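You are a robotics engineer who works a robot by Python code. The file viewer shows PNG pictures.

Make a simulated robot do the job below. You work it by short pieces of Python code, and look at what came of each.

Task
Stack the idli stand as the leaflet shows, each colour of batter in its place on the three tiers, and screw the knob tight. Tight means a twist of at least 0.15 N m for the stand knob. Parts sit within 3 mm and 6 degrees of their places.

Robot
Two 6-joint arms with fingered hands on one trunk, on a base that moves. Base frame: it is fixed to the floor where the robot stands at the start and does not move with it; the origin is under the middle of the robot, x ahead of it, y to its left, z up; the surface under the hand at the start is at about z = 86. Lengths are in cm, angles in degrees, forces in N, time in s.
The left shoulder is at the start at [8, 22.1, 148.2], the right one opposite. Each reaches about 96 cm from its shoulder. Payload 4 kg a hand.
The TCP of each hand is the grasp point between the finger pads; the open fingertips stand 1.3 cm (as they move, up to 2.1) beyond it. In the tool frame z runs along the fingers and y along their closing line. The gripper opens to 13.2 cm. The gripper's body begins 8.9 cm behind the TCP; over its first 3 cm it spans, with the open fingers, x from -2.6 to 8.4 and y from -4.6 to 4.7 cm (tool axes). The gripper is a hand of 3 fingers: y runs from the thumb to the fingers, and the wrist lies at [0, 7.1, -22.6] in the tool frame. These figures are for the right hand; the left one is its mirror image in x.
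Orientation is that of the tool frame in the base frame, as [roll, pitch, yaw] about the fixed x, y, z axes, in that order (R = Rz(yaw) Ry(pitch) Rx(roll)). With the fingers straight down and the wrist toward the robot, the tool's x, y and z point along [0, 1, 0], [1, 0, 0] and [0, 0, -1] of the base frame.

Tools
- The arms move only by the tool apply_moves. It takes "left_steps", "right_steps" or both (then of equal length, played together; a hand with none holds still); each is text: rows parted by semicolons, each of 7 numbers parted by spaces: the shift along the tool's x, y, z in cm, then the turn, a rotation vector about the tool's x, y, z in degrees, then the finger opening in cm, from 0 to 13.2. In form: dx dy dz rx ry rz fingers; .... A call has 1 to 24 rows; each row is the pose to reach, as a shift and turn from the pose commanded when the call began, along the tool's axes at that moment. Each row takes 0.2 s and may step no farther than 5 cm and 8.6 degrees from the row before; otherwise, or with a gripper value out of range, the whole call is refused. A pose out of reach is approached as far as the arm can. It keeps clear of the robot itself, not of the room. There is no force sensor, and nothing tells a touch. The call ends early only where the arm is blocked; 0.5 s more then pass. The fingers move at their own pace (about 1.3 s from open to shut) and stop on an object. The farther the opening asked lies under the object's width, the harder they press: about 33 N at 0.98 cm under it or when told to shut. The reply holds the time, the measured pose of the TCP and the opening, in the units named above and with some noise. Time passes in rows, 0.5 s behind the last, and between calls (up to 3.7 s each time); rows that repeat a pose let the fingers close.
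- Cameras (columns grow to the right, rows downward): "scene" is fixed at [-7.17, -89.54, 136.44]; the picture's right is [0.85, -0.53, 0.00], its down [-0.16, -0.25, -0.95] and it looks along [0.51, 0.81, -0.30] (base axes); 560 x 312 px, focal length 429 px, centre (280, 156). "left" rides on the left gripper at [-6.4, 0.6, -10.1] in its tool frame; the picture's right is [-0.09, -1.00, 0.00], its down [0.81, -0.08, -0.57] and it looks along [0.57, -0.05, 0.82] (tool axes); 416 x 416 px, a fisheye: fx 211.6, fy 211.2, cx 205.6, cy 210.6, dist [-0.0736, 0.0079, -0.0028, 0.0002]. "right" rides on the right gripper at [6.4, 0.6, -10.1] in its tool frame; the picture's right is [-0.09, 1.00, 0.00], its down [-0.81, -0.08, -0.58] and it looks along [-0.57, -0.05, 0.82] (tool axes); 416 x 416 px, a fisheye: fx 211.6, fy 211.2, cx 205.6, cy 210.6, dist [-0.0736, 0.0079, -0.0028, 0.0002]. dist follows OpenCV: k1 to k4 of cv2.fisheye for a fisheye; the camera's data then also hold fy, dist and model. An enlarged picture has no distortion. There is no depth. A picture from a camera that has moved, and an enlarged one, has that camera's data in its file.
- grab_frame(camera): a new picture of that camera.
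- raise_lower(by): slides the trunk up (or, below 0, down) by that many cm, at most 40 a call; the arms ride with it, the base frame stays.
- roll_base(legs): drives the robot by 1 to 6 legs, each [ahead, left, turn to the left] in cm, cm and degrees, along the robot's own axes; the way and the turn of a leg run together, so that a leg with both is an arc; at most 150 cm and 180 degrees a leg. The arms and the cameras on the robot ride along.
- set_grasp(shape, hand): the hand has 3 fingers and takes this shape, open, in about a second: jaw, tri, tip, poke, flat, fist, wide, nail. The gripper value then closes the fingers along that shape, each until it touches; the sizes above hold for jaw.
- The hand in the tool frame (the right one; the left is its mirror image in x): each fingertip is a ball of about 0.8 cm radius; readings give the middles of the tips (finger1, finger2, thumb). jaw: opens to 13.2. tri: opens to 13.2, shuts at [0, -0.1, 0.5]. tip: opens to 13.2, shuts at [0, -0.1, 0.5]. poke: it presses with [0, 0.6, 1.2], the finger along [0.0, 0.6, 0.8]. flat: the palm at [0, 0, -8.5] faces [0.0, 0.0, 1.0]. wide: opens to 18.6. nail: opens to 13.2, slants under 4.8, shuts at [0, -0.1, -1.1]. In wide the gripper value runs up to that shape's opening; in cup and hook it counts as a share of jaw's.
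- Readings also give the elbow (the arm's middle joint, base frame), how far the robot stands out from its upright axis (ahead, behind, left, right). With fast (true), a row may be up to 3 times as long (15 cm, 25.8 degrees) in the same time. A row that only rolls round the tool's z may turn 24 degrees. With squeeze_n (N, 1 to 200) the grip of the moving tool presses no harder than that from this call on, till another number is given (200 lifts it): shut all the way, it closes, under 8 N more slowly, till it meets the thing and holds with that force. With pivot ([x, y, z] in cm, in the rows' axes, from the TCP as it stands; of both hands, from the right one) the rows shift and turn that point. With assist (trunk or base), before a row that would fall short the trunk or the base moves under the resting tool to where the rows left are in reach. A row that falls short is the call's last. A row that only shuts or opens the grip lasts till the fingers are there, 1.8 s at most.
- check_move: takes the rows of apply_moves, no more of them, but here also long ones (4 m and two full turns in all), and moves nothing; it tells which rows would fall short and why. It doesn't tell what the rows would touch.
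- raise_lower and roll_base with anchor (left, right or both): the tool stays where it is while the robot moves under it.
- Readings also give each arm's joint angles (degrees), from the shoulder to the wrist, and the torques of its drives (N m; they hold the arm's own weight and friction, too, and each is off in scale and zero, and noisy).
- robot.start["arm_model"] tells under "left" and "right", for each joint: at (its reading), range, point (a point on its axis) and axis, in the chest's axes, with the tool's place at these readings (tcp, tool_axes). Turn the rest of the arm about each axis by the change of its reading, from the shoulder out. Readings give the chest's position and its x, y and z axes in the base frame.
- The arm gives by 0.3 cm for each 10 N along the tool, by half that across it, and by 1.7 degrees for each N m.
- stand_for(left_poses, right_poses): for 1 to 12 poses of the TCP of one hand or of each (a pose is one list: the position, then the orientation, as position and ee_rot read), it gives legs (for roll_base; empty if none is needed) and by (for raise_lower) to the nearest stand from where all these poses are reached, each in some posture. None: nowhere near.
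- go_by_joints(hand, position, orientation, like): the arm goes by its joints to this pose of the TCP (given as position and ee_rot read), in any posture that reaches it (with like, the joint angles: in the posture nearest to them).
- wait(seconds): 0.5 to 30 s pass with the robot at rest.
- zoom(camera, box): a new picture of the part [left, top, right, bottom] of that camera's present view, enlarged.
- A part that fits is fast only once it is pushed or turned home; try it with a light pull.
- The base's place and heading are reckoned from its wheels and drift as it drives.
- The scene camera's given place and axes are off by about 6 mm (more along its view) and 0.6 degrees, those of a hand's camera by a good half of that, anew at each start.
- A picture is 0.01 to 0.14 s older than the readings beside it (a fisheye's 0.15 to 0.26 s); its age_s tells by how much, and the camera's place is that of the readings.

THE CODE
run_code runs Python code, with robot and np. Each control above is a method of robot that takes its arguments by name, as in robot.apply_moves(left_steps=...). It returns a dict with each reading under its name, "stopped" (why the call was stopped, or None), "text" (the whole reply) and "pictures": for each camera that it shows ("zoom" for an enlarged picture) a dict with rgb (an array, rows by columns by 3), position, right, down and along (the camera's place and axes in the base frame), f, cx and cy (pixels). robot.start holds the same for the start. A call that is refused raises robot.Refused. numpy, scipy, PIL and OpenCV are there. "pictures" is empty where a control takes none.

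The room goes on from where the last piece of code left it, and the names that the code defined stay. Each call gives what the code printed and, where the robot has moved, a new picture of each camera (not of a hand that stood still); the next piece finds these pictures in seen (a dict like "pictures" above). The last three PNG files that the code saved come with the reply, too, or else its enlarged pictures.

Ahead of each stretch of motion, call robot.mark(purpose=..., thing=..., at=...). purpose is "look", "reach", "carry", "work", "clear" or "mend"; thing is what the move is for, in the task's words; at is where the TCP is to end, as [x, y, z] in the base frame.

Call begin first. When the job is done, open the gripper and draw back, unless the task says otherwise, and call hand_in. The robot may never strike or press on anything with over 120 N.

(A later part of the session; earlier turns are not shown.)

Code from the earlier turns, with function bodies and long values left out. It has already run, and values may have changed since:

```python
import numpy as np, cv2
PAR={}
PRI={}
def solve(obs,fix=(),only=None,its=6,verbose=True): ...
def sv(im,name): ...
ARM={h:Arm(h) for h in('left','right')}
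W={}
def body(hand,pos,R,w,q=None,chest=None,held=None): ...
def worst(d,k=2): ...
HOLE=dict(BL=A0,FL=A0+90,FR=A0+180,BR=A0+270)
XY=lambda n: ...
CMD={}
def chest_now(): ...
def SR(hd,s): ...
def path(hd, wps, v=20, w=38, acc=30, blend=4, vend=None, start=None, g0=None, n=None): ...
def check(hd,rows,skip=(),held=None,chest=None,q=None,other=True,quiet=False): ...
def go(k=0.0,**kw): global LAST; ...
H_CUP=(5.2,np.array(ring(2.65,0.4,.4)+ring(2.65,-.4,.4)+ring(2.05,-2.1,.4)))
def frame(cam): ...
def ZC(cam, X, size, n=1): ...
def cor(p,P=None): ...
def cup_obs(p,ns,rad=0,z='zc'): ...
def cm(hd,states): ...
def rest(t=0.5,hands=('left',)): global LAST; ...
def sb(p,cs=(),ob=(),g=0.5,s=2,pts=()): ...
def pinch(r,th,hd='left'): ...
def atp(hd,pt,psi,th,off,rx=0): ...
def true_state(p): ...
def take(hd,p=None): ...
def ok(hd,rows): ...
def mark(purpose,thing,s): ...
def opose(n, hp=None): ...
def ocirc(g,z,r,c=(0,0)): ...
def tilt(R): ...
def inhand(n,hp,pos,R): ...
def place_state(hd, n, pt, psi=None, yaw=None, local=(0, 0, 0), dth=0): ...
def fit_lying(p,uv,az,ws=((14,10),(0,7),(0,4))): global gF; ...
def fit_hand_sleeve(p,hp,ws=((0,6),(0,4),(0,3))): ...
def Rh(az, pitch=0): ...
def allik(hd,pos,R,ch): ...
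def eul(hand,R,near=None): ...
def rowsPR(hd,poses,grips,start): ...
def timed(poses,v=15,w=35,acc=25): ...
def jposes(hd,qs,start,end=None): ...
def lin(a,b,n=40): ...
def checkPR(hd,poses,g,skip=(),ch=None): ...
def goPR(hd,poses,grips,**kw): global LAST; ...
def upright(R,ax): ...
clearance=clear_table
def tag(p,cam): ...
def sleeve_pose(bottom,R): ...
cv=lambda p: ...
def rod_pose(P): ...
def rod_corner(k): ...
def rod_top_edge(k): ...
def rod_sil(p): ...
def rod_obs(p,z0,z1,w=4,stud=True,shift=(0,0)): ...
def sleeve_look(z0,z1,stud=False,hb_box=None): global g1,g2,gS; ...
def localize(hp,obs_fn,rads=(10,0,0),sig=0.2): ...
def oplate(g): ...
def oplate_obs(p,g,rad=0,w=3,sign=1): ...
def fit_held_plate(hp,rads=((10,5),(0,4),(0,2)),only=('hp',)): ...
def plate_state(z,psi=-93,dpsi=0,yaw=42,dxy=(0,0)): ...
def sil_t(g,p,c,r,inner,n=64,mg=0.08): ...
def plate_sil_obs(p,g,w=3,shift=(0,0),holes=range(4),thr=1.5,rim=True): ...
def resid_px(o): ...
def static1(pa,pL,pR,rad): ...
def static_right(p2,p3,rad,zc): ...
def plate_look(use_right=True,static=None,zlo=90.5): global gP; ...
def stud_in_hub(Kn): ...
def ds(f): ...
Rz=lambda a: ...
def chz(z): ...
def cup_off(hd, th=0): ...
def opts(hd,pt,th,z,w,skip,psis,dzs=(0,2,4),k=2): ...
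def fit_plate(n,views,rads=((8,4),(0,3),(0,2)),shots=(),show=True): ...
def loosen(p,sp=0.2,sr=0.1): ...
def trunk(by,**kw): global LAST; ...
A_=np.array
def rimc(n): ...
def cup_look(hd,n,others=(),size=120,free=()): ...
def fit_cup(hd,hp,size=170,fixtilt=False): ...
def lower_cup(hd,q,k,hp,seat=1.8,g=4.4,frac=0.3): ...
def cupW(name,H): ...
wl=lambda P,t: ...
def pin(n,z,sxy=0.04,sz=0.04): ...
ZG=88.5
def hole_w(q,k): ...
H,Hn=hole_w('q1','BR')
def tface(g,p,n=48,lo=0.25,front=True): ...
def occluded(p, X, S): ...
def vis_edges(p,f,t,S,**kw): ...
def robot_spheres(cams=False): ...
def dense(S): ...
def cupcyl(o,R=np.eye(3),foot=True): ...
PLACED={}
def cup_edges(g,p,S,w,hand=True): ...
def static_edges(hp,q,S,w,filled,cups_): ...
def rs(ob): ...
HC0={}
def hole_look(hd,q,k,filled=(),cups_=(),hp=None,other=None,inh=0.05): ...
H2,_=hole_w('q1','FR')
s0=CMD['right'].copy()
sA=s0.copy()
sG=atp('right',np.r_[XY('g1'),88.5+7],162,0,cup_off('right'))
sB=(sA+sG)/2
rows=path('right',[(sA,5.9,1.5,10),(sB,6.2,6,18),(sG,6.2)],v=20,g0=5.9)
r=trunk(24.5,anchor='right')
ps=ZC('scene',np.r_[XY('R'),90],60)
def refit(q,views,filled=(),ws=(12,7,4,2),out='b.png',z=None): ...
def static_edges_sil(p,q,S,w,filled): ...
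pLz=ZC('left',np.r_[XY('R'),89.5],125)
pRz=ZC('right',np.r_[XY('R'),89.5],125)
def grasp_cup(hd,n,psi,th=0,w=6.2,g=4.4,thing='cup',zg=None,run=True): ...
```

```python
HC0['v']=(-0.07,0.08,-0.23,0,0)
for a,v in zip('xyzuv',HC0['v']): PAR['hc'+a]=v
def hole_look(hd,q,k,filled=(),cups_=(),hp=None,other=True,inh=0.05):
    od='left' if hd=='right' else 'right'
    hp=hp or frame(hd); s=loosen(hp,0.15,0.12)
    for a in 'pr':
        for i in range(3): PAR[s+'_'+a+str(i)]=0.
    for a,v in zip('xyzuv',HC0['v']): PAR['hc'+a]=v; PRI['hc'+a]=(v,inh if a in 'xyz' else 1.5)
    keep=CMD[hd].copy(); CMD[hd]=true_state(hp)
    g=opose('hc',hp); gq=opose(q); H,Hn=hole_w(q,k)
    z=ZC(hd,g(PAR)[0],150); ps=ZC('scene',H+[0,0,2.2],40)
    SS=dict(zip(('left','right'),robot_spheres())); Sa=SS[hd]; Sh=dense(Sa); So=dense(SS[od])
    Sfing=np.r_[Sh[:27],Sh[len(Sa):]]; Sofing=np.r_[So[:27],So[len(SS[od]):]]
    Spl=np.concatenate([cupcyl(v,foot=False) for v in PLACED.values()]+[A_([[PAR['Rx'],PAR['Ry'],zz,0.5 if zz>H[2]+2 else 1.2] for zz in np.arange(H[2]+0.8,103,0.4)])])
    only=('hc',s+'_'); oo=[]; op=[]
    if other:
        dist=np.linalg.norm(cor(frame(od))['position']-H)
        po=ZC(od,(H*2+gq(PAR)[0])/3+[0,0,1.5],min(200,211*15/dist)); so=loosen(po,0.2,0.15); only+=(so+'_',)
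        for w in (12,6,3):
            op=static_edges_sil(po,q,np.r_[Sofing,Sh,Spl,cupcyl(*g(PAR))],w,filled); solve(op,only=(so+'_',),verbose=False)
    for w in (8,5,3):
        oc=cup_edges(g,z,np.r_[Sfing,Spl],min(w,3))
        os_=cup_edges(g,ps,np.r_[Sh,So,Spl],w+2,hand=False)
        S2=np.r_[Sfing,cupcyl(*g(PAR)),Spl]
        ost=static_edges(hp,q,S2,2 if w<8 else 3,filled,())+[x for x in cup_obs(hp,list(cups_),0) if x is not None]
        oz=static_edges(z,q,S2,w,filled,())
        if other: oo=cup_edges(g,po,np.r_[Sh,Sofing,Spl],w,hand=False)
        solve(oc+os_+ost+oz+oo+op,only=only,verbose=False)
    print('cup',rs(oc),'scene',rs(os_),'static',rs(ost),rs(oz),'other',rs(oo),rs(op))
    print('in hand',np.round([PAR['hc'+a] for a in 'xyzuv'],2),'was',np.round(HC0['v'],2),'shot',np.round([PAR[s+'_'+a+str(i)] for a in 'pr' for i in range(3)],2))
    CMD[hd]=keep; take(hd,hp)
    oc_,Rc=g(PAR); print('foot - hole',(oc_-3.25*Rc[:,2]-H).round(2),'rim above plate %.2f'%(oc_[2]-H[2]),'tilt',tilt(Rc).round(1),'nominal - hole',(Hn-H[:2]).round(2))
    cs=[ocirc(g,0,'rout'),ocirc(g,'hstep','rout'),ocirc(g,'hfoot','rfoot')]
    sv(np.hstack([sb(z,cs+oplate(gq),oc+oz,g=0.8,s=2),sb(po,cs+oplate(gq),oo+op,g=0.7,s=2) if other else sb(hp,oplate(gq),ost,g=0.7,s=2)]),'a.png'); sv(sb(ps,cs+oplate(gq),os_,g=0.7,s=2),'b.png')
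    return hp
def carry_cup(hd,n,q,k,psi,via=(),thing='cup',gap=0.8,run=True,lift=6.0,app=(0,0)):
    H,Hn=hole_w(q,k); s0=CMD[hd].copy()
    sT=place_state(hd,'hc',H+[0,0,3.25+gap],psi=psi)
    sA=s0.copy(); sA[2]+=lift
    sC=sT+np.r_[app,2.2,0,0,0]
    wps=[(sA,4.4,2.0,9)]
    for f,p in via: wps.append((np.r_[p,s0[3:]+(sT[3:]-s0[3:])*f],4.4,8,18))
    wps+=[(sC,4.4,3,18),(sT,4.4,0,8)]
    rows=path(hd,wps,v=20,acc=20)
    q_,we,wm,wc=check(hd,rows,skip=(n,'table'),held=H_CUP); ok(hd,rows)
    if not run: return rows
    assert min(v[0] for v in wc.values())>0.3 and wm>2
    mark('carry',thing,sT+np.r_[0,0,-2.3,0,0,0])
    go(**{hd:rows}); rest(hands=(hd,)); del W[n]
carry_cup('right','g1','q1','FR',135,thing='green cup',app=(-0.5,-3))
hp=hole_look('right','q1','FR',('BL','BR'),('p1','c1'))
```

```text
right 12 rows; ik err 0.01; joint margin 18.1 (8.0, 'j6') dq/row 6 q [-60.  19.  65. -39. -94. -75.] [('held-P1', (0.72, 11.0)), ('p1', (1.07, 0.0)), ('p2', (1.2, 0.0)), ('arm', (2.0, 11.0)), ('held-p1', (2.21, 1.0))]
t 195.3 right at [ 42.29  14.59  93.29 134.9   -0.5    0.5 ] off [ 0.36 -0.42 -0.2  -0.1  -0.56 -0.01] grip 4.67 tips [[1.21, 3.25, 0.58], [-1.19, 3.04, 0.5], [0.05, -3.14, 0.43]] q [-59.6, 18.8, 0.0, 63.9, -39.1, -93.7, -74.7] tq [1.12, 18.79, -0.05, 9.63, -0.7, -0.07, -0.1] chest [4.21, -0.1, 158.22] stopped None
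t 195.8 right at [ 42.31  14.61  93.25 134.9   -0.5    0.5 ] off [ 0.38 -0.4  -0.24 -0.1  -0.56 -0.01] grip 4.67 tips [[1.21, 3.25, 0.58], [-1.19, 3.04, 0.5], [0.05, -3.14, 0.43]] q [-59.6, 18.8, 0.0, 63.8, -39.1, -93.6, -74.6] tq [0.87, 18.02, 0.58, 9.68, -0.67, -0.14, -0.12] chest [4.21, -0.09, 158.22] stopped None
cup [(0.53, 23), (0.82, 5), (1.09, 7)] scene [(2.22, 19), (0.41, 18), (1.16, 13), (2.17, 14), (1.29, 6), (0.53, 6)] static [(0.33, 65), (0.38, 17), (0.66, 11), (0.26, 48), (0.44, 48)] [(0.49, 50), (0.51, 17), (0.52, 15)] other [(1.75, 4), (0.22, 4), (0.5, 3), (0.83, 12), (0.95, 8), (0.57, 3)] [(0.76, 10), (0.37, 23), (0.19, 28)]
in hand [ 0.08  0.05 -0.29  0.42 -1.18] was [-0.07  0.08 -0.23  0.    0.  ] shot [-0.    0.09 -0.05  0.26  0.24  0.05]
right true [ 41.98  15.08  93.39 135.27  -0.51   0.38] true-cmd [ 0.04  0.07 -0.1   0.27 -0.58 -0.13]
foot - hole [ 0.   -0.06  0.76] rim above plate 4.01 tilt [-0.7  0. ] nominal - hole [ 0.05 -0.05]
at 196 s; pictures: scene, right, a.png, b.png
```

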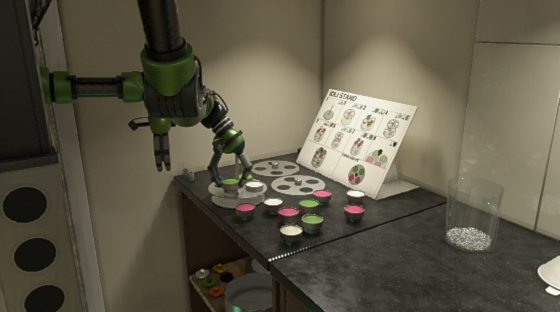

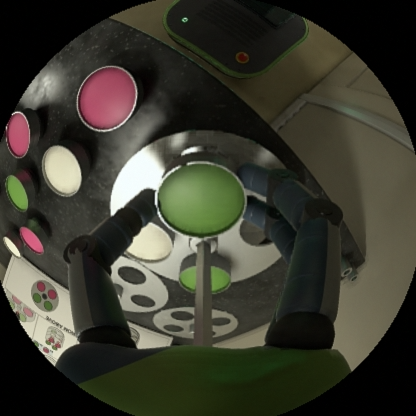

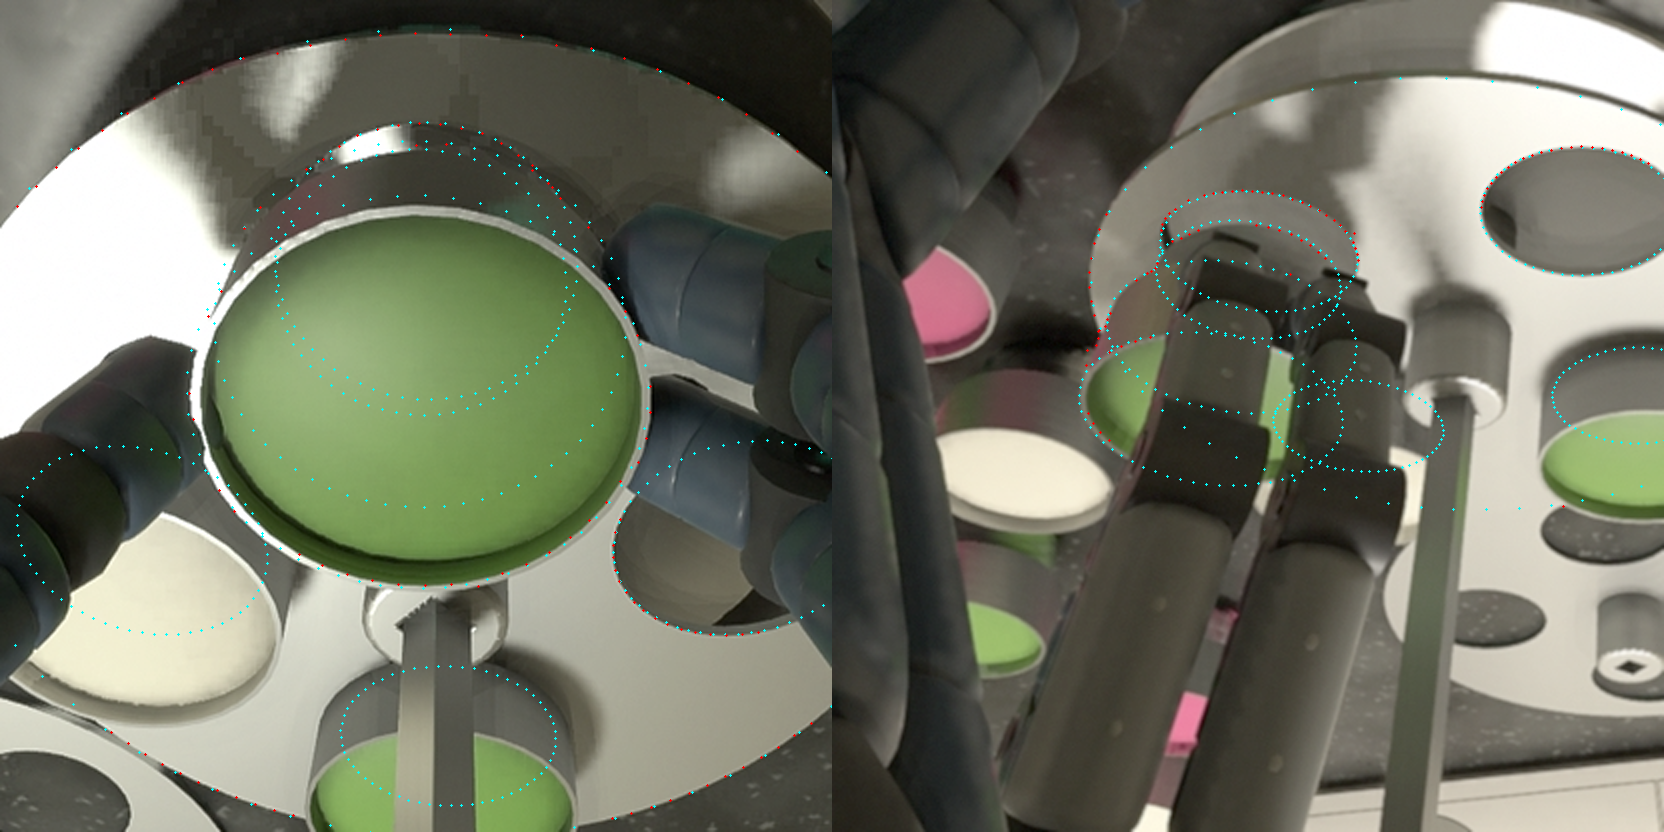

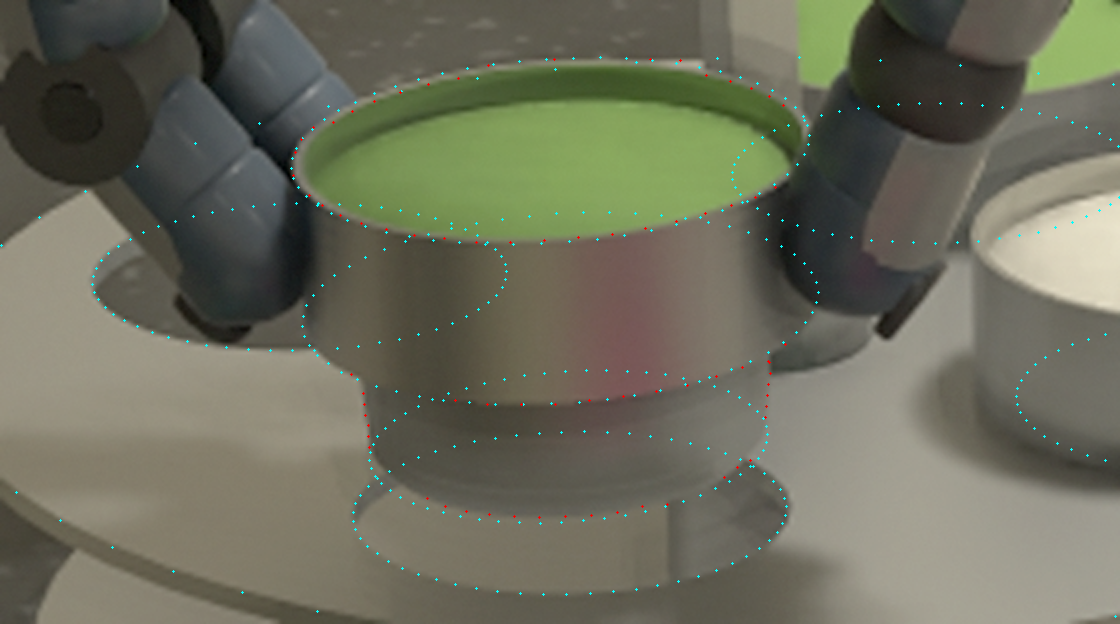

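```python
def lower_cup(hd,q,k,hp,seat=1.85,g=4.4,bias=(-0.05,0),thing='cup'):
    H,Hn=hole_w(q,k); oc_,Rc=opose('hc',hp)(PAR)
    ft=oc_-2.8*Rc[:,2]
    d=H[:2]+0.3*(Hn-H[:2])-ft[:2]+bias
    s0=CMD[hd].copy(); dz=oc_[2]-H[2]-seat
    gap=oc_[2]-3.25-H[2]
    sA=s0.copy(); sA[:2]+=d; sA[2]-=min(max(gap-0.3,0.1),dz/2)
    sB=s0.copy(); sB[:2]+=d; sB[2]-=dz
    rows=path(hd,[(sA,g,0.1),(sB,g)],v=3.5,acc=8)
    print('shift',d.round(2),'down %.2f'%dz,len(rows))
    mark('carry',thing,sB)
    go(**{hd:rows}); rest(hands=(hd,))
    h2=frame(hd); g_=opose('hc',h2); z=ZC(hd,g_(PAR)[0],150); ps=ZC('scene',H+[0,0,1.5],45)
    cs=[ocirc(g_,0,'rout'),ocirc(g_,'hstep','rout')]
    sv(np.hstack([sb(z,cs,g=0.8,s=1)[30:342],sb(ps,oplate(opose(q)),g=0.7,s=1)]),'a.png')
    print('rim - hole by readings',(g_(PAR)[0]-H).round(2))
lower_cup('right','q1','FR',hp,thing='green cup')
```

```text
shift [-0.03  0.04] down 2.16 5
t 197.2 right at [ 42.33  14.77  91.23 134.8   -0.5    0.6 ] off [ 0.39 -0.35 -0.   -0.47  0.01  0.22] grip 4.66 tips [[1.21, 3.25, 0.58], [-1.19, 3.04, 0.5], [0.05, -3.14, 0.43]] q [-59.6, 20.2, 0.0, 58.0, -39.0, -90.3, -71.9] tq [1.16, 18.76, -0.58, 8.45, -0.67, -0.09, -0.01] chest [4.22, -0.09, 158.22] stopped None
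t 197.7 right at [ 42.33  14.78  91.23 134.9   -0.5    0.5 ] off [ 0.39 -0.34 -0.   -0.37  0.01  0.12] grip 4.66 tips [[1.21, 3.25, 0.58], [-1.19, 3.04, 0.5], [0.05, -3.14, 0.43]] q [-59.6, 20.2, 0.0, 58.0, -39.0, -90.2, -71.9] tq [1.05, 17.87, -0.06, 9.59, -0.68, -0.11, -0.02] chest [4.21, -0.09, 158.22] stopped None
rim - hole by readings [0.04 0.08 1.91]
at 198 s; pictures: scene, right, a.png
```

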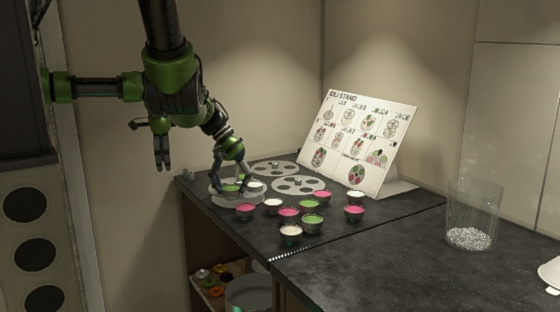

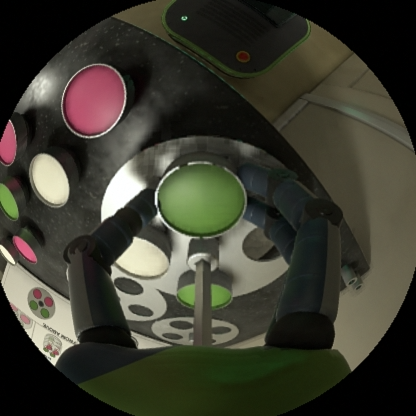

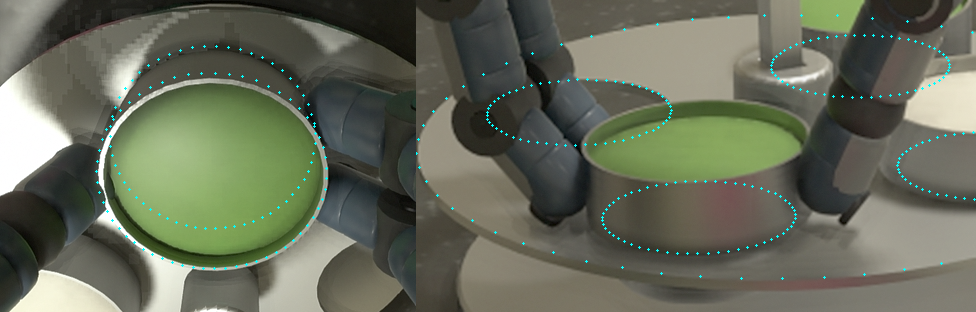

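```python
H,_=hole_w('q1','FR'); cupW('1FR',H); PLACED['1FR']=H+[0,0,1.72]
print('c1');opts('left',np.r_[XY('c1'),88.5],0,158.3,6.2,('c1','table'),range(-180,-119,10),k=2)
H2,_=hole_w('q1','FL')
print('FL');opts('left',H2+[0,0,1.0],0,158.3,5.9,('table',),range(-160,-109,10),k=3,dzs=(0.3,2,4))
s0=CMD['right'].copy()
sA=s0.copy(); sA[:3]+=[-0.2,-0.2,3.8]
sP=np.r_[46,-17,102,160,15,0]
sB=np.r_[41.5,6,98,142,4,0]
rowsR=path('right',[(sA,5.9,1.5,10),(sB,6.2,6,18),(sP,6.2)],v=22,g0=5.9)
check('right',rowsR,skip=('table',)); ok('right',rowsR)
```

```text
c1
   -180 (np.float64(29.3), [-30.0, -4.0, 92.0, -23.0, -54.0, -143.0], [('p1', 0.05), ('P1', 3.31)])
   -170 (np.float64(41.7), [-31.0, -3.0, 91.0, -29.0, -59.0, -130.0], [('p1', 0.02), ('p2', 3.41)])
   -160 (np.float64(49.6), [-32.0, -1.0, 89.0, -34.0, -65.0, -119.0], [('p1', 0.21), ('p2', 2.7)])
   -150 (np.float64(43.3), [-33.0, 0.0, 88.0, -37.0, -72.0, -110.0], [('p1', 0.69), ('p2', 2.02)])
   -140 (np.float64(36.9), [-34.0, 2.0, 86.0, -39.0, -78.0, -101.0], [('p2', 1.26), ('p1', 1.39)])
   -130 (np.float64(30.6), [-34.0, 4.0, 83.0, -40.0, -84.0, -93.0], [('p2', 0.54), ('p1', 2.21)])
   -120 (np.float64(24.5), [-34.0, 6.0, 81.0, -40.0, -91.0, -85.0], [('p2', -0.02), ('P1', 2.21)])
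FL
   -160 (np.float64(22.4), [-4.0, -22.0, 111.0, -19.0, -54.0, -150.0], [('1BL', 0.53), ('P1', 0.59), ('rod', 1.77)])
   -150 (np.float64(36.1), [-7.0, -21.0, 110.0, -27.0, -59.0, -136.0], [('P1', 0.59), ('1BL', 1.11), ('1FR', 1.59)])
   -140 (np.float64(37.5), [-9.0, -19.0, 110.0, -32.0, -65.0, -124.0], [('P1', 0.59), ('1FR', 0.91), ('1BL', 1.77)])
   -130 (np.float64(38.6), [-10.0, -18.0, 108.0, -36.0, -72.0, -114.0], [('1FR', 0.32), ('P1', 0.59), ('rod', 1.45)])
   -120 (np.float64(36.1), [-11.0, -16.0, 107.0, -38.0, -79.0, -105.0], [('1FR', -0.09), ('P1', 0.59), ('rod', 0.98)])
   -110 (np.float64(29.1), [-12.0, -14.0, 106.0, -40.0, -86.0, -97.0], [('1FR', -0.25), ('P1', 0.59), ('rod', 0.7)])
right 13 rows; ik err 0.00; joint margin 18.3 (2.0, 'j6') dq/row 12 q [  -5.  -19.  120.   -6.  -59. -149.] [('1FR', (0.35, 0.0)), ('P1', (0.91, 0.0)), ('arm', (1.68, 0.0)), ('1BR', (1.77, 0.0)), ('rod', (2.14, 0.0))]
at 198 s; pictures: scene
```

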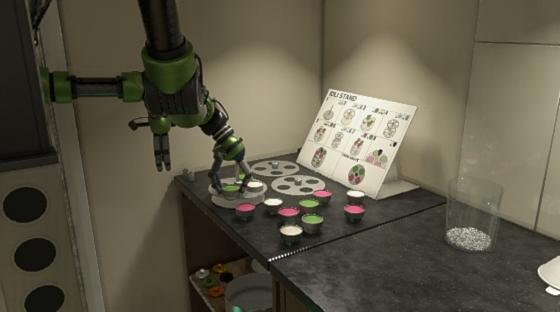

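```python
mark('clear','green cup',sP)
r=go(right=np.r_[[np.r_[s0,5.9]],rowsR])
take('left')
sG=atp('left',np.r_[XY('c1'),88.5+5.5],-141,0,cup_off('left'))
sB=np.r_[35,10.5,98.5,-127,0,0]
rows=path('left',[(sB,6.2,9,20),(sG+np.r_[-4,0.3,1.8,3,0,0],6.2,3,16),(sG,6.2,0,10)],v=20)
q_,we,wm,wc=check('left',rows); ok('left',rows)
assert min(v[0] for v in wc.values())>1.5
mark('reach','cream cup',sG-np.r_[0,0,5.5,0,0,0])
r=go(left=rows); rest()
hp=cup_look('left','c1',('p1','p2','g2'))
ps=ZC('scene',np.r_[XY('R'),90],60); pLz=ZC('left',np.r_[XY('R'),89.5],200); pRz=ZC('right',np.r_[XY('R'),89.5],110)
refit('q1',[ps,pLz,pRz],('BL','BR','FR'))
```

```text
t 201.8 right at [ 45.98 -17.56 101.9  159.6   15.4    0.5 ] off [-0.02 -0.56 -0.1  -0.4   0.4   0.5 ] grip 6.1 tips [[1.19, 3.78, 0.42], [-1.26, 3.86, 0.57], [0.03, -4.0, 0.42]] q [-4.4, -19.8, 0.0, 119.2, -5.7, -56.9, -148.6] tq [0.98, 3.78, -0.44, 10.51, 0.03, 0.52, -0.05] chest [4.18, -0.32, 158.36] stopped None
left true [  26.82   26.95   98.68 -109.74    0.28    0.21] true-cmd [-0.18 -0.05 -0.25  0.26  0.28  0.21]
left 13 rows; ik err 0.00; joint margin 19.3 (5.0, 'j6') dq/row 8 q [ -34.    1.   89.  -39.  -79. -103.] [('c1', (3.94, 12.0)), ('p2', (4.27, 12.0)), ('p1', (4.33, 12.0)), ('1FR', (4.86, 7.0)), ('rod', (4.98, 6.5))]
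t 205.2 left at [  49.96    4.23   94.52 -140.9     0.1    -0.1 ] off [ 0.27 -0.35  0.03  0.1   0.1  -0.1 ] grip 6.08 tips [[-1.22, 3.77, 0.45], [1.17, 3.9, 0.56], [-0.07, -4.0, 0.42]] q [-33.8, 1.2, 0.0, 88.7, -38.8, -79.2, -102.8] tq [0.06, 10.04, 0.6, 7.83, -0.45, 0.15, 0.03] chest [4.26, -0.2, 158.31] stopped None
t 205.7 left at [  49.98    4.22   94.53 -140.9     0.1    -0.1 ] off [ 0.29 -0.36  0.04  0.1   0.1  -0.1 ] grip 6.08 tips [[-1.22, 3.77, 0.45], [1.17, 3.9, 0.56], [-0.07, -4.0, 0.42]] q [-33.8, 1.3, 0.0, 88.7, -38.8, -79.2, -102.7] tq [-0.21, 9.32, 0.6, 8.31, -0.41, 0.04, 0.03] chest [4.27, -0.2, 158.31] stopped None
c1 px 0.43 n 41 others [(0.14, 48), (0.3, 34), (0.22, 47)] shot [ 0.02  0.14  0.19 -0.15 -0.05 -0.22]
left true [  49.87    4.69   94.38 -140.51    0.3    -0.31] true-cmd [ 0.18  0.11 -0.11  0.49  0.3  -0.31]
q1 [(0.05, 28), (0.09, 17), (0.08, 35), (0.04, 18), (0.05, 8)] pos [45.91 18.63 89.58] tilt [ 1.22 -0.94] yaw 41.96
at 206 s; pictures: scene, right, left, a.png, b.png
```

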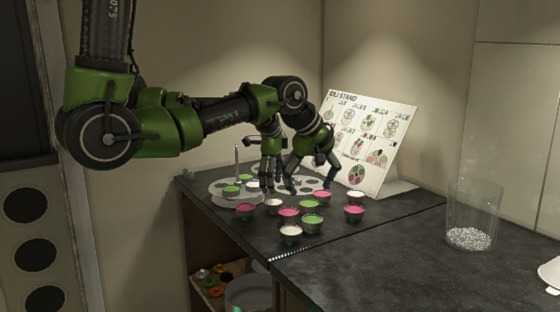

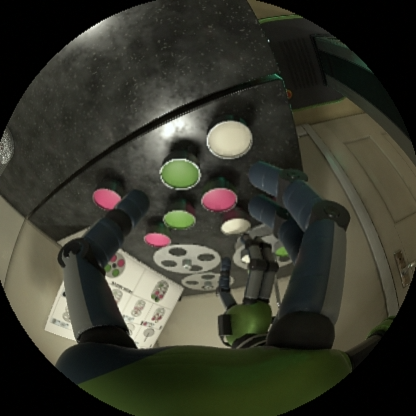

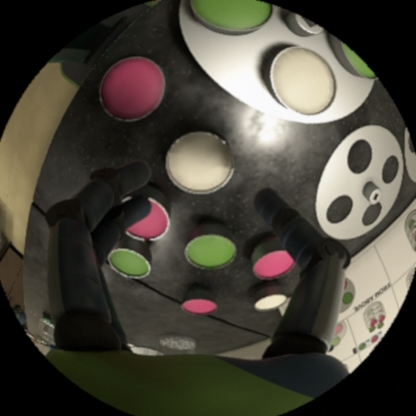

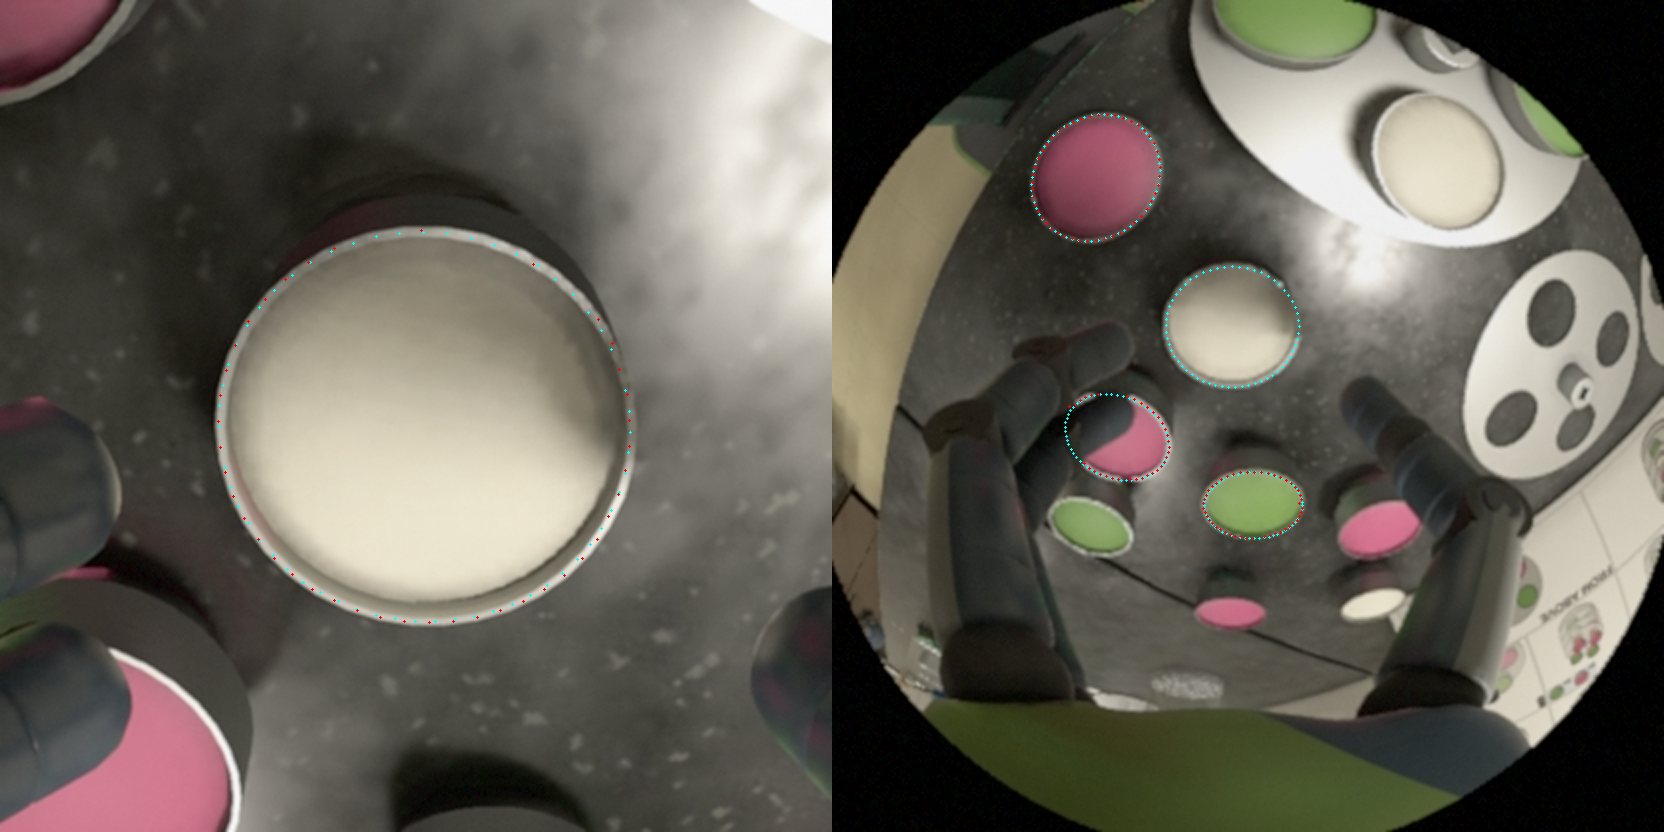

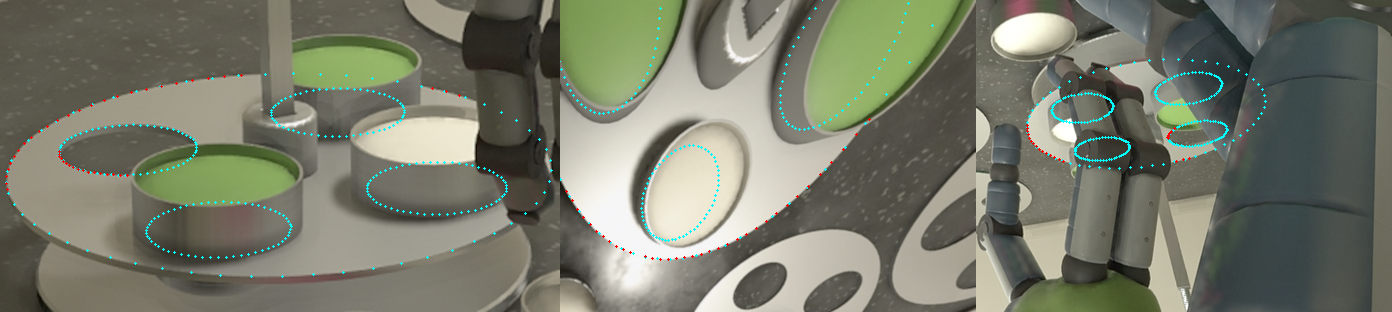

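```python
hp=grasp_cup('left','c1',-141,thing='cream cup')
rows=carry_cup('left','c1','q1','FL',-144,via=[(0.4,(39.5,9.5,96.3)),(0.8,(37.3,19,96.3))],app=(-2.5,0),run=False)
print(rows.round(1))
```

```text
left 6 rows; ik err 0.01; joint margin 36.3 (0.0, 'j6') dq/row 3 q [-34.   3.  78. -40. -72. -97.] [('c1', (0.54, 5.0)), ('p1', (1.32, 5.0)), ('p2', (1.34, 5.0)), ('P1', (3.73, 4.5)), ('1BR', (4.53, 5.0))]
t 208.4 left at [  49.75    4.21   88.97 -141.9    -0.4     0.5 ] off [ 0.06 -0.37 -0.02 -0.9  -0.4   0.5 ] grip 4.73 tips [[-1.23, 3.11, 0.53], [1.15, 3.17, 0.49], [-0.06, -3.04, 0.23]] q [-34.3, 2.8, 0.0, 77.6, -40.9, -71.8, -97.0] tq [-0.26, 10.07, 0.55, 8.09, -0.42, 0.0, -0.01] chest [4.28, -0.2, 158.31] stopped None
t 208.9 left at [  49.76    4.21   88.97 -141.8    -0.3     0.5 ] off [ 0.07 -0.37 -0.02 -0.8  -0.3   0.5 ] grip 4.68 tips [[-1.23, 3.11, 0.53], [1.24, 3.02, 0.46], [0.03, -3.11, 0.42]] q [-34.3, 2.8, 0.0, 77.6, -40.9, -71.9, -97.0] tq [-0.02, 10.01, 0.54, 8.01, -0.44, 0.04, 0.05] chest [4.28, -0.2, 158.31] stopped None
left true [  49.69    4.65   89.02 -141.64   -0.3     0.36] true-cmd [-0.01  0.07  0.03 -0.64 -0.3   0.36]
in hand: ridge [ 0.08  0.12 -0.32] edges [ 0.04  0.14 -0.32 -0.55 -0.52] [(0.4, 25), (0.27, 20), (0.22, 12)]
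left 14 rows; ik err 0.01; joint margin 32.0 (9.0, 'j4') dq/row 9 q [  -9.  -19.  106.  -32.  -61. -127.] [('held-P1', (0.68, 13.0)), ('rod', (1.46, 7.5)), ('p1', (1.51, 0.0)), ('held-1FR', (1.52, 6.5)), ('p2', (1.57, 0.0))]
[[  49.7    4.7   89.5 -141.6   -0.3    0.4    4.4]
 [  49.7    4.7   90.8 -141.6   -0.3    0.4    4.4]
 [  49.7    4.7   92.6 -141.6   -0.3    0.4    4.4]
 [  49.3    4.8   94.5 -141.7   -0.3    0.4    4.4]
 [  47.     5.9   95.4 -141.9   -0.4    0.4    4.4]
 [  43.9    7.5   95.8 -142.2   -0.5    0.3    4.4]
 [  41.     9.6   96.1 -142.5   -0.6    0.3    4.4]
 [  39.    12.5   96.3 -142.9   -0.7    0.3    4.4]
 [  38.1   15.9   96.3 -143.2   -0.8    0.3    4.4]
 [  38.    19.4   96.1 -143.6   -0.9    0.3    4.4]
 [  39.5   21.8   95.6 -143.9   -1.     0.3    4.4]
 [  41.1   22.6   94.6 -144.    -1.     0.3    4.4]
 [  42.1   22.7   93.8 -144.    -1.1    0.3    4.4]
 [  42.5   22.7   93.4 -144.    -1.1    0.3    4.4]]
at 209 s; pictures: scene, left, a.png
```

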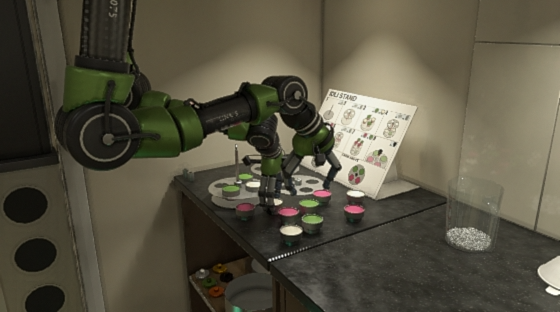

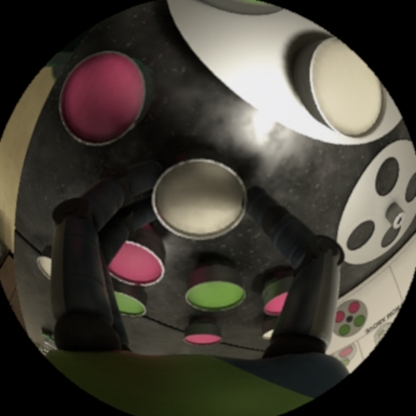

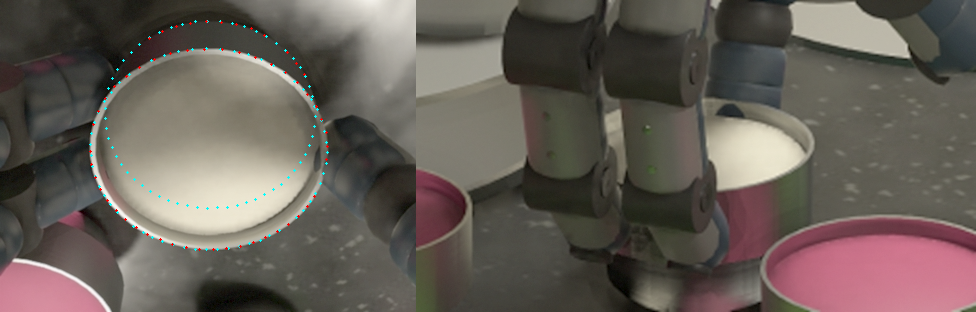

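```python
carry_cup('left','c1','q1','FL',-144,via=[(0.4,(38.6,9.3,96.5)),(0.8,(36.6,19.8,96.5))],app=(-2.5,0.3),thing='cream cup')
hp=hole_look('left','q1','FL',('BL','BR','FR'),())
```

```text
left 15 rows; ik err 0.01; joint margin 31.2 (10.0, 'j4') dq/row 9 q [  -9.  -19.  106.  -32.  -61. -127.] [('held-P1', (0.68, 14.0)), ('p1', (1.5, 0.0)), ('p2', (1.57, 0.0)), ('1FR', (1.77, 14.0)), ('held-1FR', (1.77, 7.5))]
t 212.5 left at [  42.64   22.35   93.28 -144.     -1.      0.3 ] off [ 0.19 -0.34 -0.17  0.    0.05  0.01] grip 4.67 tips [[-1.23, 3.11, 0.53], [1.24, 3.02, 0.46], [0.03, -3.11, 0.42]] q [-8.7, -19.5, 0.0, 106.2, -32.5, -60.6, -125.5] tq [0.19, 3.44, 0.42, 8.32, -0.27, 0.35, 0.0] chest [4.24, -0.24, 158.22] stopped None
t 213.0 left at [  42.65   22.36   93.28 -144.     -1.      0.4 ] off [ 0.2  -0.33 -0.17  0.    0.05  0.11] grip 4.67 tips [[-1.23, 3.11, 0.53], [1.24, 3.02, 0.46], [0.03, -3.11, 0.42]] q [-8.7, -19.5, 0.0, 106.2, -32.5, -60.6, -125.5] tq [-0.26, 2.95, 0.59, 8.69, -0.33, 0.27, 0.03] chest [4.24, -0.23, 158.22] stopped None
cup [(0.34, 19), (0.73, 19), (0.69, 14)] scene [(1.11, 15), (0.65, 10), (1.65, 8), (1.53, 18), (0.34, 10), (0.92, 6), (0.59, 6)] static [(0.37, 65), (0.61, 10)] [(0.56, 46), (0.18, 13)] other [(1.5, 11), (0.53, 8), (0.91, 5), (1.84, 5), (0.25, 10), (0.46, 6)] [(0.2, 3), (0.51, 8)]
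in hand [ 0.04  0.13 -0.32  0.14  0.44] was [ 0.04  0.14 -0.32 -0.55 -0.52] shot [-0.06  0.19  0.13  0.14  0.07 -0.16]
left true [  42.41   22.6    93.34 -143.55   -1.12    0.27] true-cmd [-0.04 -0.1  -0.11  0.45 -0.07 -0.02]
foot - hole [-0.09 -0.05  0.7 ] rim above plate 3.95 tilt [ 1.  -0.8] nominal - hole [-0.   -0.02]
at 213 s; pictures: scene, left, a.png, b.png
```

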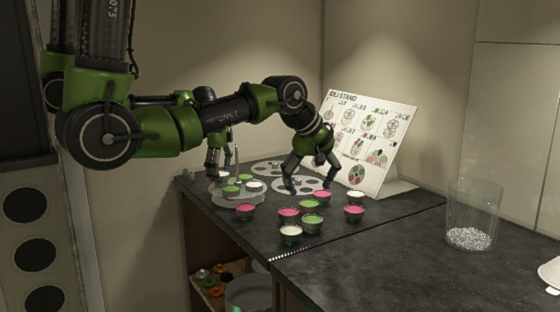

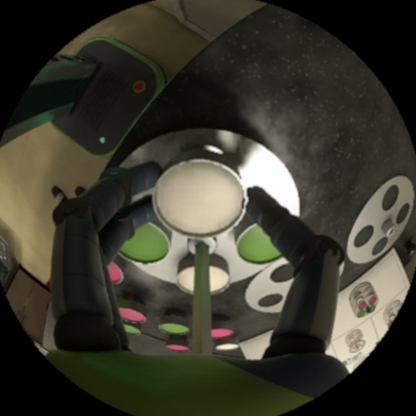

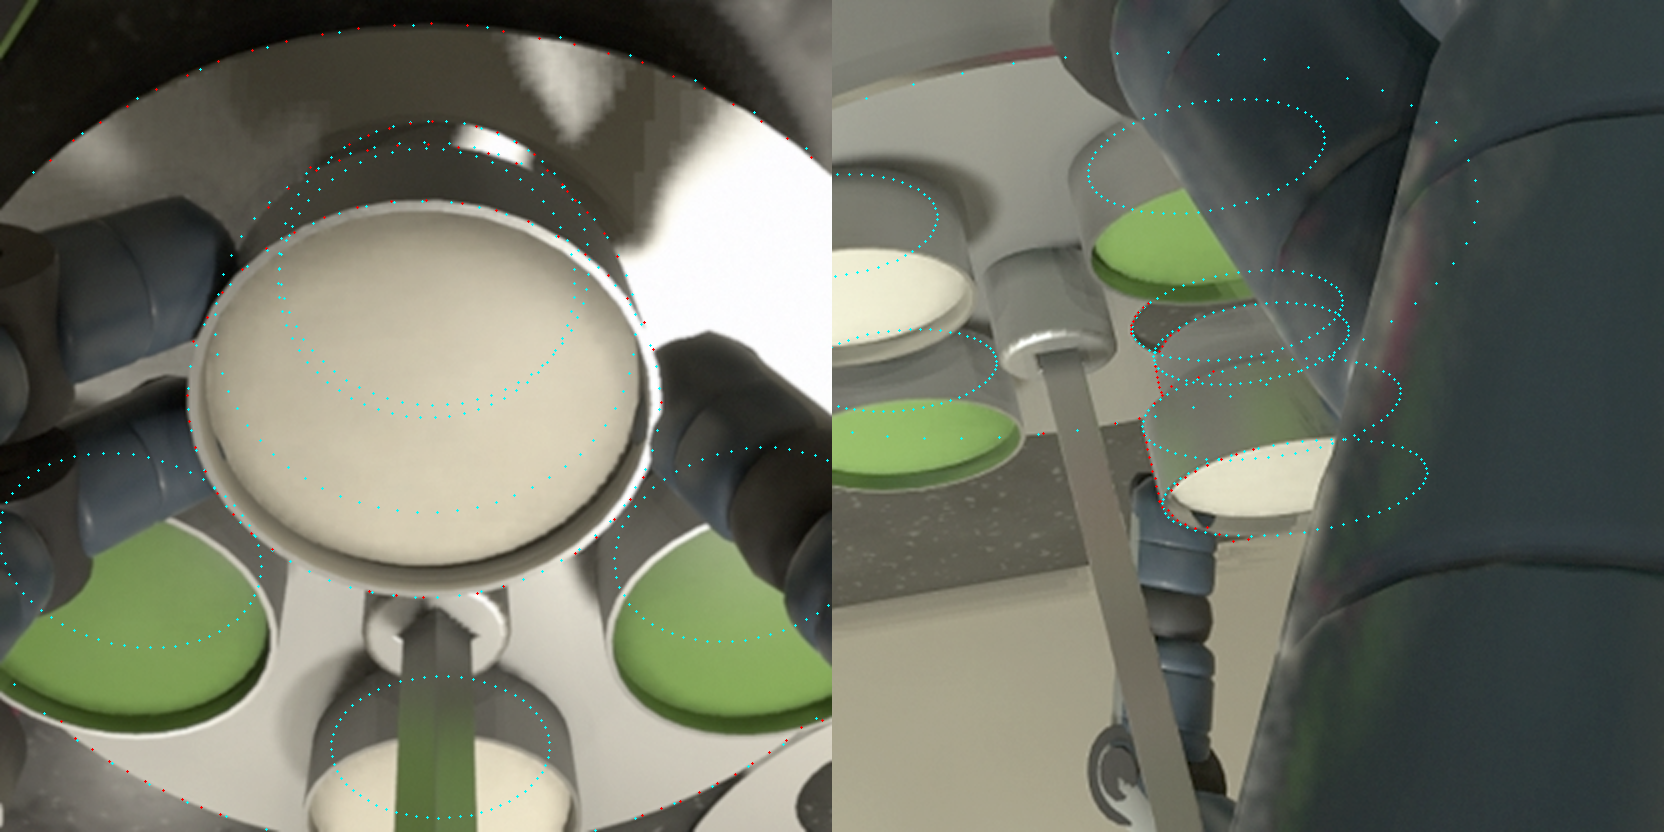

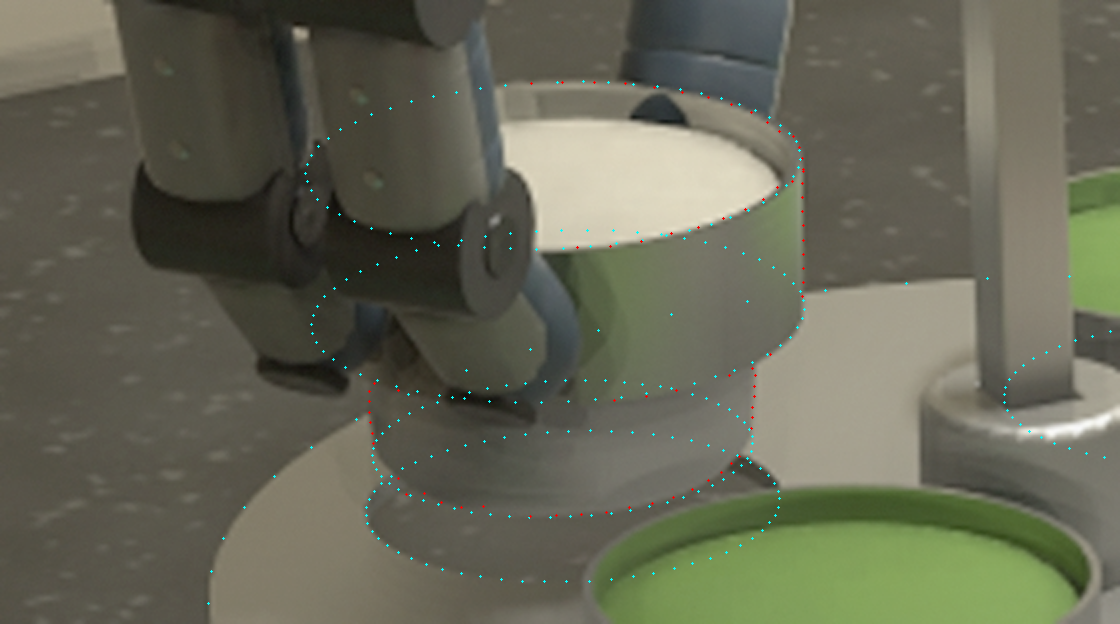

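```python
lower_cup('left','q1','FL',hp,seat=1.92,bias=(0,0),thing='cream cup')
H,_=hole_w('q1','FL'); cupW('1FL',H); PLACED['1FL']=H+[0,0,1.7]
for th in (0,6):
    print('S2',th)
    for psi in range(-70,-19,10):
        s=atp('left',np.r_[XY('S2'),87.9],psi,th,pinch(1.05,th)); R=SR('left',s)
        q=ARM['left'].any(s[:3],R,chest_now())
        if q is None: print(psi,None); continue
        print(psi,q.round(0),round(ARM['left'].margin(q).min(),1),worst(clearance(body('left',s[:3],R,2.8,q,chest_now()),('S2','table')),3),cm('left',A_([s+np.r_[0,0,8,0,0,0],s]))[:150])
```

```text
shift [0.08 0.05] down 2.03 5
t 214.7 left at [  42.82   22.43   91.49 -144.     -1.      0.4 ] off [ 0.33 -0.22  0.18 -0.45  0.12  0.13] grip 4.67 tips [[-1.23, 3.11, 0.53], [1.24, 3.02, 0.46], [0.03, -3.11, 0.42]] q [-8.6, -18.7, 0.0, 102.4, -33.5, -58.0, -123.7] tq [-0.5, 2.89, 0.7, 8.1, -0.41, 0.32, 0.07] chest [4.24, -0.23, 158.22] stopped None
t 215.2 left at [  42.8    22.43   91.48 -144.     -1.      0.3 ] off [ 0.31 -0.22  0.17 -0.45  0.12  0.03] grip 4.67 tips [[-1.23, 3.11, 0.53], [1.24, 3.02, 0.46], [0.03, -3.11, 0.42]] q [-8.6, -18.8, 0.0, 102.4, -33.5, -58.0, -123.7] tq [-0.01, 3.21, 0.48, 8.41, -0.3, 0.25, -0.02] chest [4.24, -0.23, 158.22] stopped None
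rim - hole by readings [-0.18  0.11  2.1 ]
S2 0
-70 [ 24.  -6.  87. -41. -81. -87.] 34.5 [('S1', -0.41), ('lwall', 0.92), ('P1', 9.49)] every row is in reach
-60 [ 24.  -4.  85. -40. -87. -79.] 28.1 [('S1', 0.01), ('lwall', 1.33), ('P1', 9.41)] every row is in reach
-50 [ 24.  -3.  83. -38. -93. -72.] 22.2 [('S1', 0.48), ('lwall', 1.89), ('P1', 9.51)] every row is in reach
-40 [ 25.  -1.  81. -36. -98. -64.] 16.8 [('S1', 0.98), ('lwall', 2.51), ('P1', 9.78)] every row is in reach
-30 [  26.    1.   79.  -33. -103.  -57.] 11.9 [('S1', 1.45), ('lwall', 2.88), ('P1', 10.21)] every row is in reach
-20 [  27.    2.   77.  -29. -107.  -49.] 7.5 [('S1', 1.89), ('lwall', 3.11), ('P1', 10.78)] left hand would fall short: row 1 (row 1: joint 5 at its end (1 is at the shoulder); short by 1.2 cm and 8.0 degrees; another posture of the arm reach
S2 6
-70 [ 24. -10.  90. -41. -76. -83.] 39.5 [('S1', -0.34), ('lwall', 1.11), ('P1', 9.43)] every row is in reach
-60 [ 23.  -8.  88. -41. -83. -75.] 32.5 [('S1', 0.09), ('lwall', 1.61), ('P1', 9.24)] every row is in reach
-50 [ 23.  -6.  86. -40. -89. -67.] 25.9 [('S1', 0.56), ('lwall', 2.23), ('P1', 9.23)] every row is in reach
-40 [ 23.  -4.  84. -38. -95. -59.] 19.8 [('S1', 1.0), ('lwall', 2.98), ('P1', 9.42)] every row is in reach
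-30 [  23.   -2.   82.  -35. -101.  -51.] 14.3 [('S1', 1.45), ('lwall', 3.81), ('P1', 9.77)] every row is in reach
-20 [  24.   -0.   80.  -32. -106.  -44.] 9.4 [('S1', 1.89), ('lwall', 4.4), ('1FL', 10.02)] left hand would fall short: row 1 (row 1: joint 5 at its end (1 is at the shoulder); short by 0.4 cm and 3.0 degrees; another posture of the arm reach
at 215 s; pictures: scene, left, a.png
```

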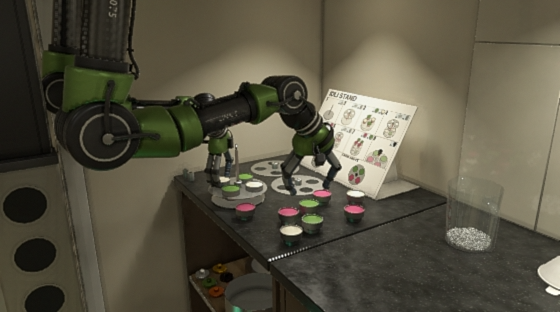

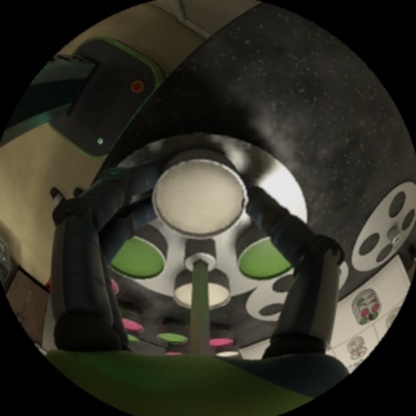

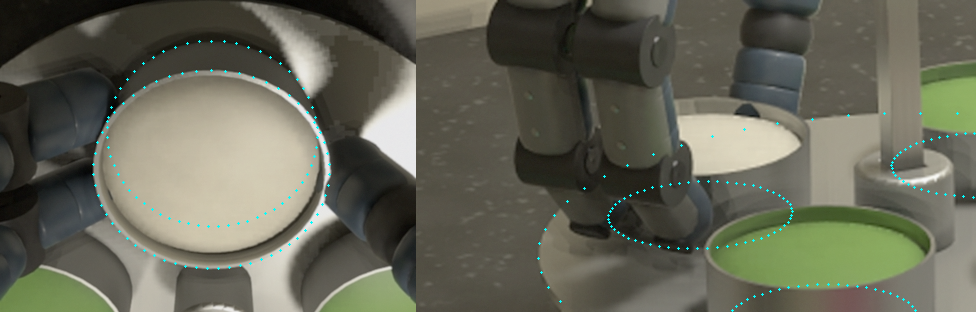

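```python
take('left')
s0=CMD['left'].copy()
sA=s0.copy(); sA[:3]+=[-0.1,0.2,3.6]
ZS=88.0
sG=atp('left',np.r_[XY('S2'),ZS+4.5],-40,0,pinch(1.05,0))
sB=np.r_[42,31,96,-90,0,0]
rows=path('left',[(sA,5.9,1.5,10),(sB,4.5,6,18),(sG,2.9)],v=18,w=40,g0=5.9)
print(rows.round(1))
q_,we,wm,wc=check('left',rows,skip=('table',)); print(cm('left',rows[:,:6]))
```

```text
left true [  42.27   22.8    91.49 -143.77   -0.91    0.27] true-cmd [-0.23  0.15  0.18 -0.23  0.21 -0.01]
[[  42.2   22.8   92.2 -143.8   -0.9    0.3    5.9]
 [  42.2   22.9   93.9 -143.7   -0.9    0.3    5.9]
 [  42.2   23.8   95.2 -138.7   -0.8    0.2    5.8]
 [  42.1   24.9   95.3 -130.9   -0.7    0.2    5.6]
 [  42.1   26.1   95.4 -123.    -0.6    0.2    5.4]
 [  42.1   27.3   95.6 -115.2   -0.4    0.1    5.2]
 [  42.1   28.4   95.7 -107.3   -0.3    0.1    5. ]
 [  42.    29.6   95.8  -99.4   -0.2    0.     4.7]
 [  41.9   30.9   95.8  -91.6   -0.1    0.     4.5]
 [  41.7   32.4   95.5  -83.7   -0.     0.     4.3]
 [  41.3   34.    95.1  -75.8    0.     0.     4. ]
 [  40.9   35.6   94.7  -68.     0.     0.     3.8]
 [  40.6   37.3   94.2  -60.1    0.     0.     3.5]
 [  40.2   38.9   93.7  -52.3    0.     0.     3.3]
 [  39.9   40.3   93.3  -45.6    0.     0.     3.1]
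 [  39.7   41.2   93.1  -41.5    0.     0.     2.9]
 [  39.6   41.5   93.   -40.     0.     0.     2.9]]
left 17 rows; ik err 0.01; joint margin 10.4 (16.0, 'j6') dq/row 6 q [  25.   -2.   90.  -37. -105.  -69.] [('1FL', (0.35, 0.0)), ('P1', (1.21, 0.0)), ('1FR', (1.46, 0.0)), ('1BL', (1.79, 0.0)), ('rod', (2.33, 0.0))]
every row is in reach
at 215 s; pictures: scene
```

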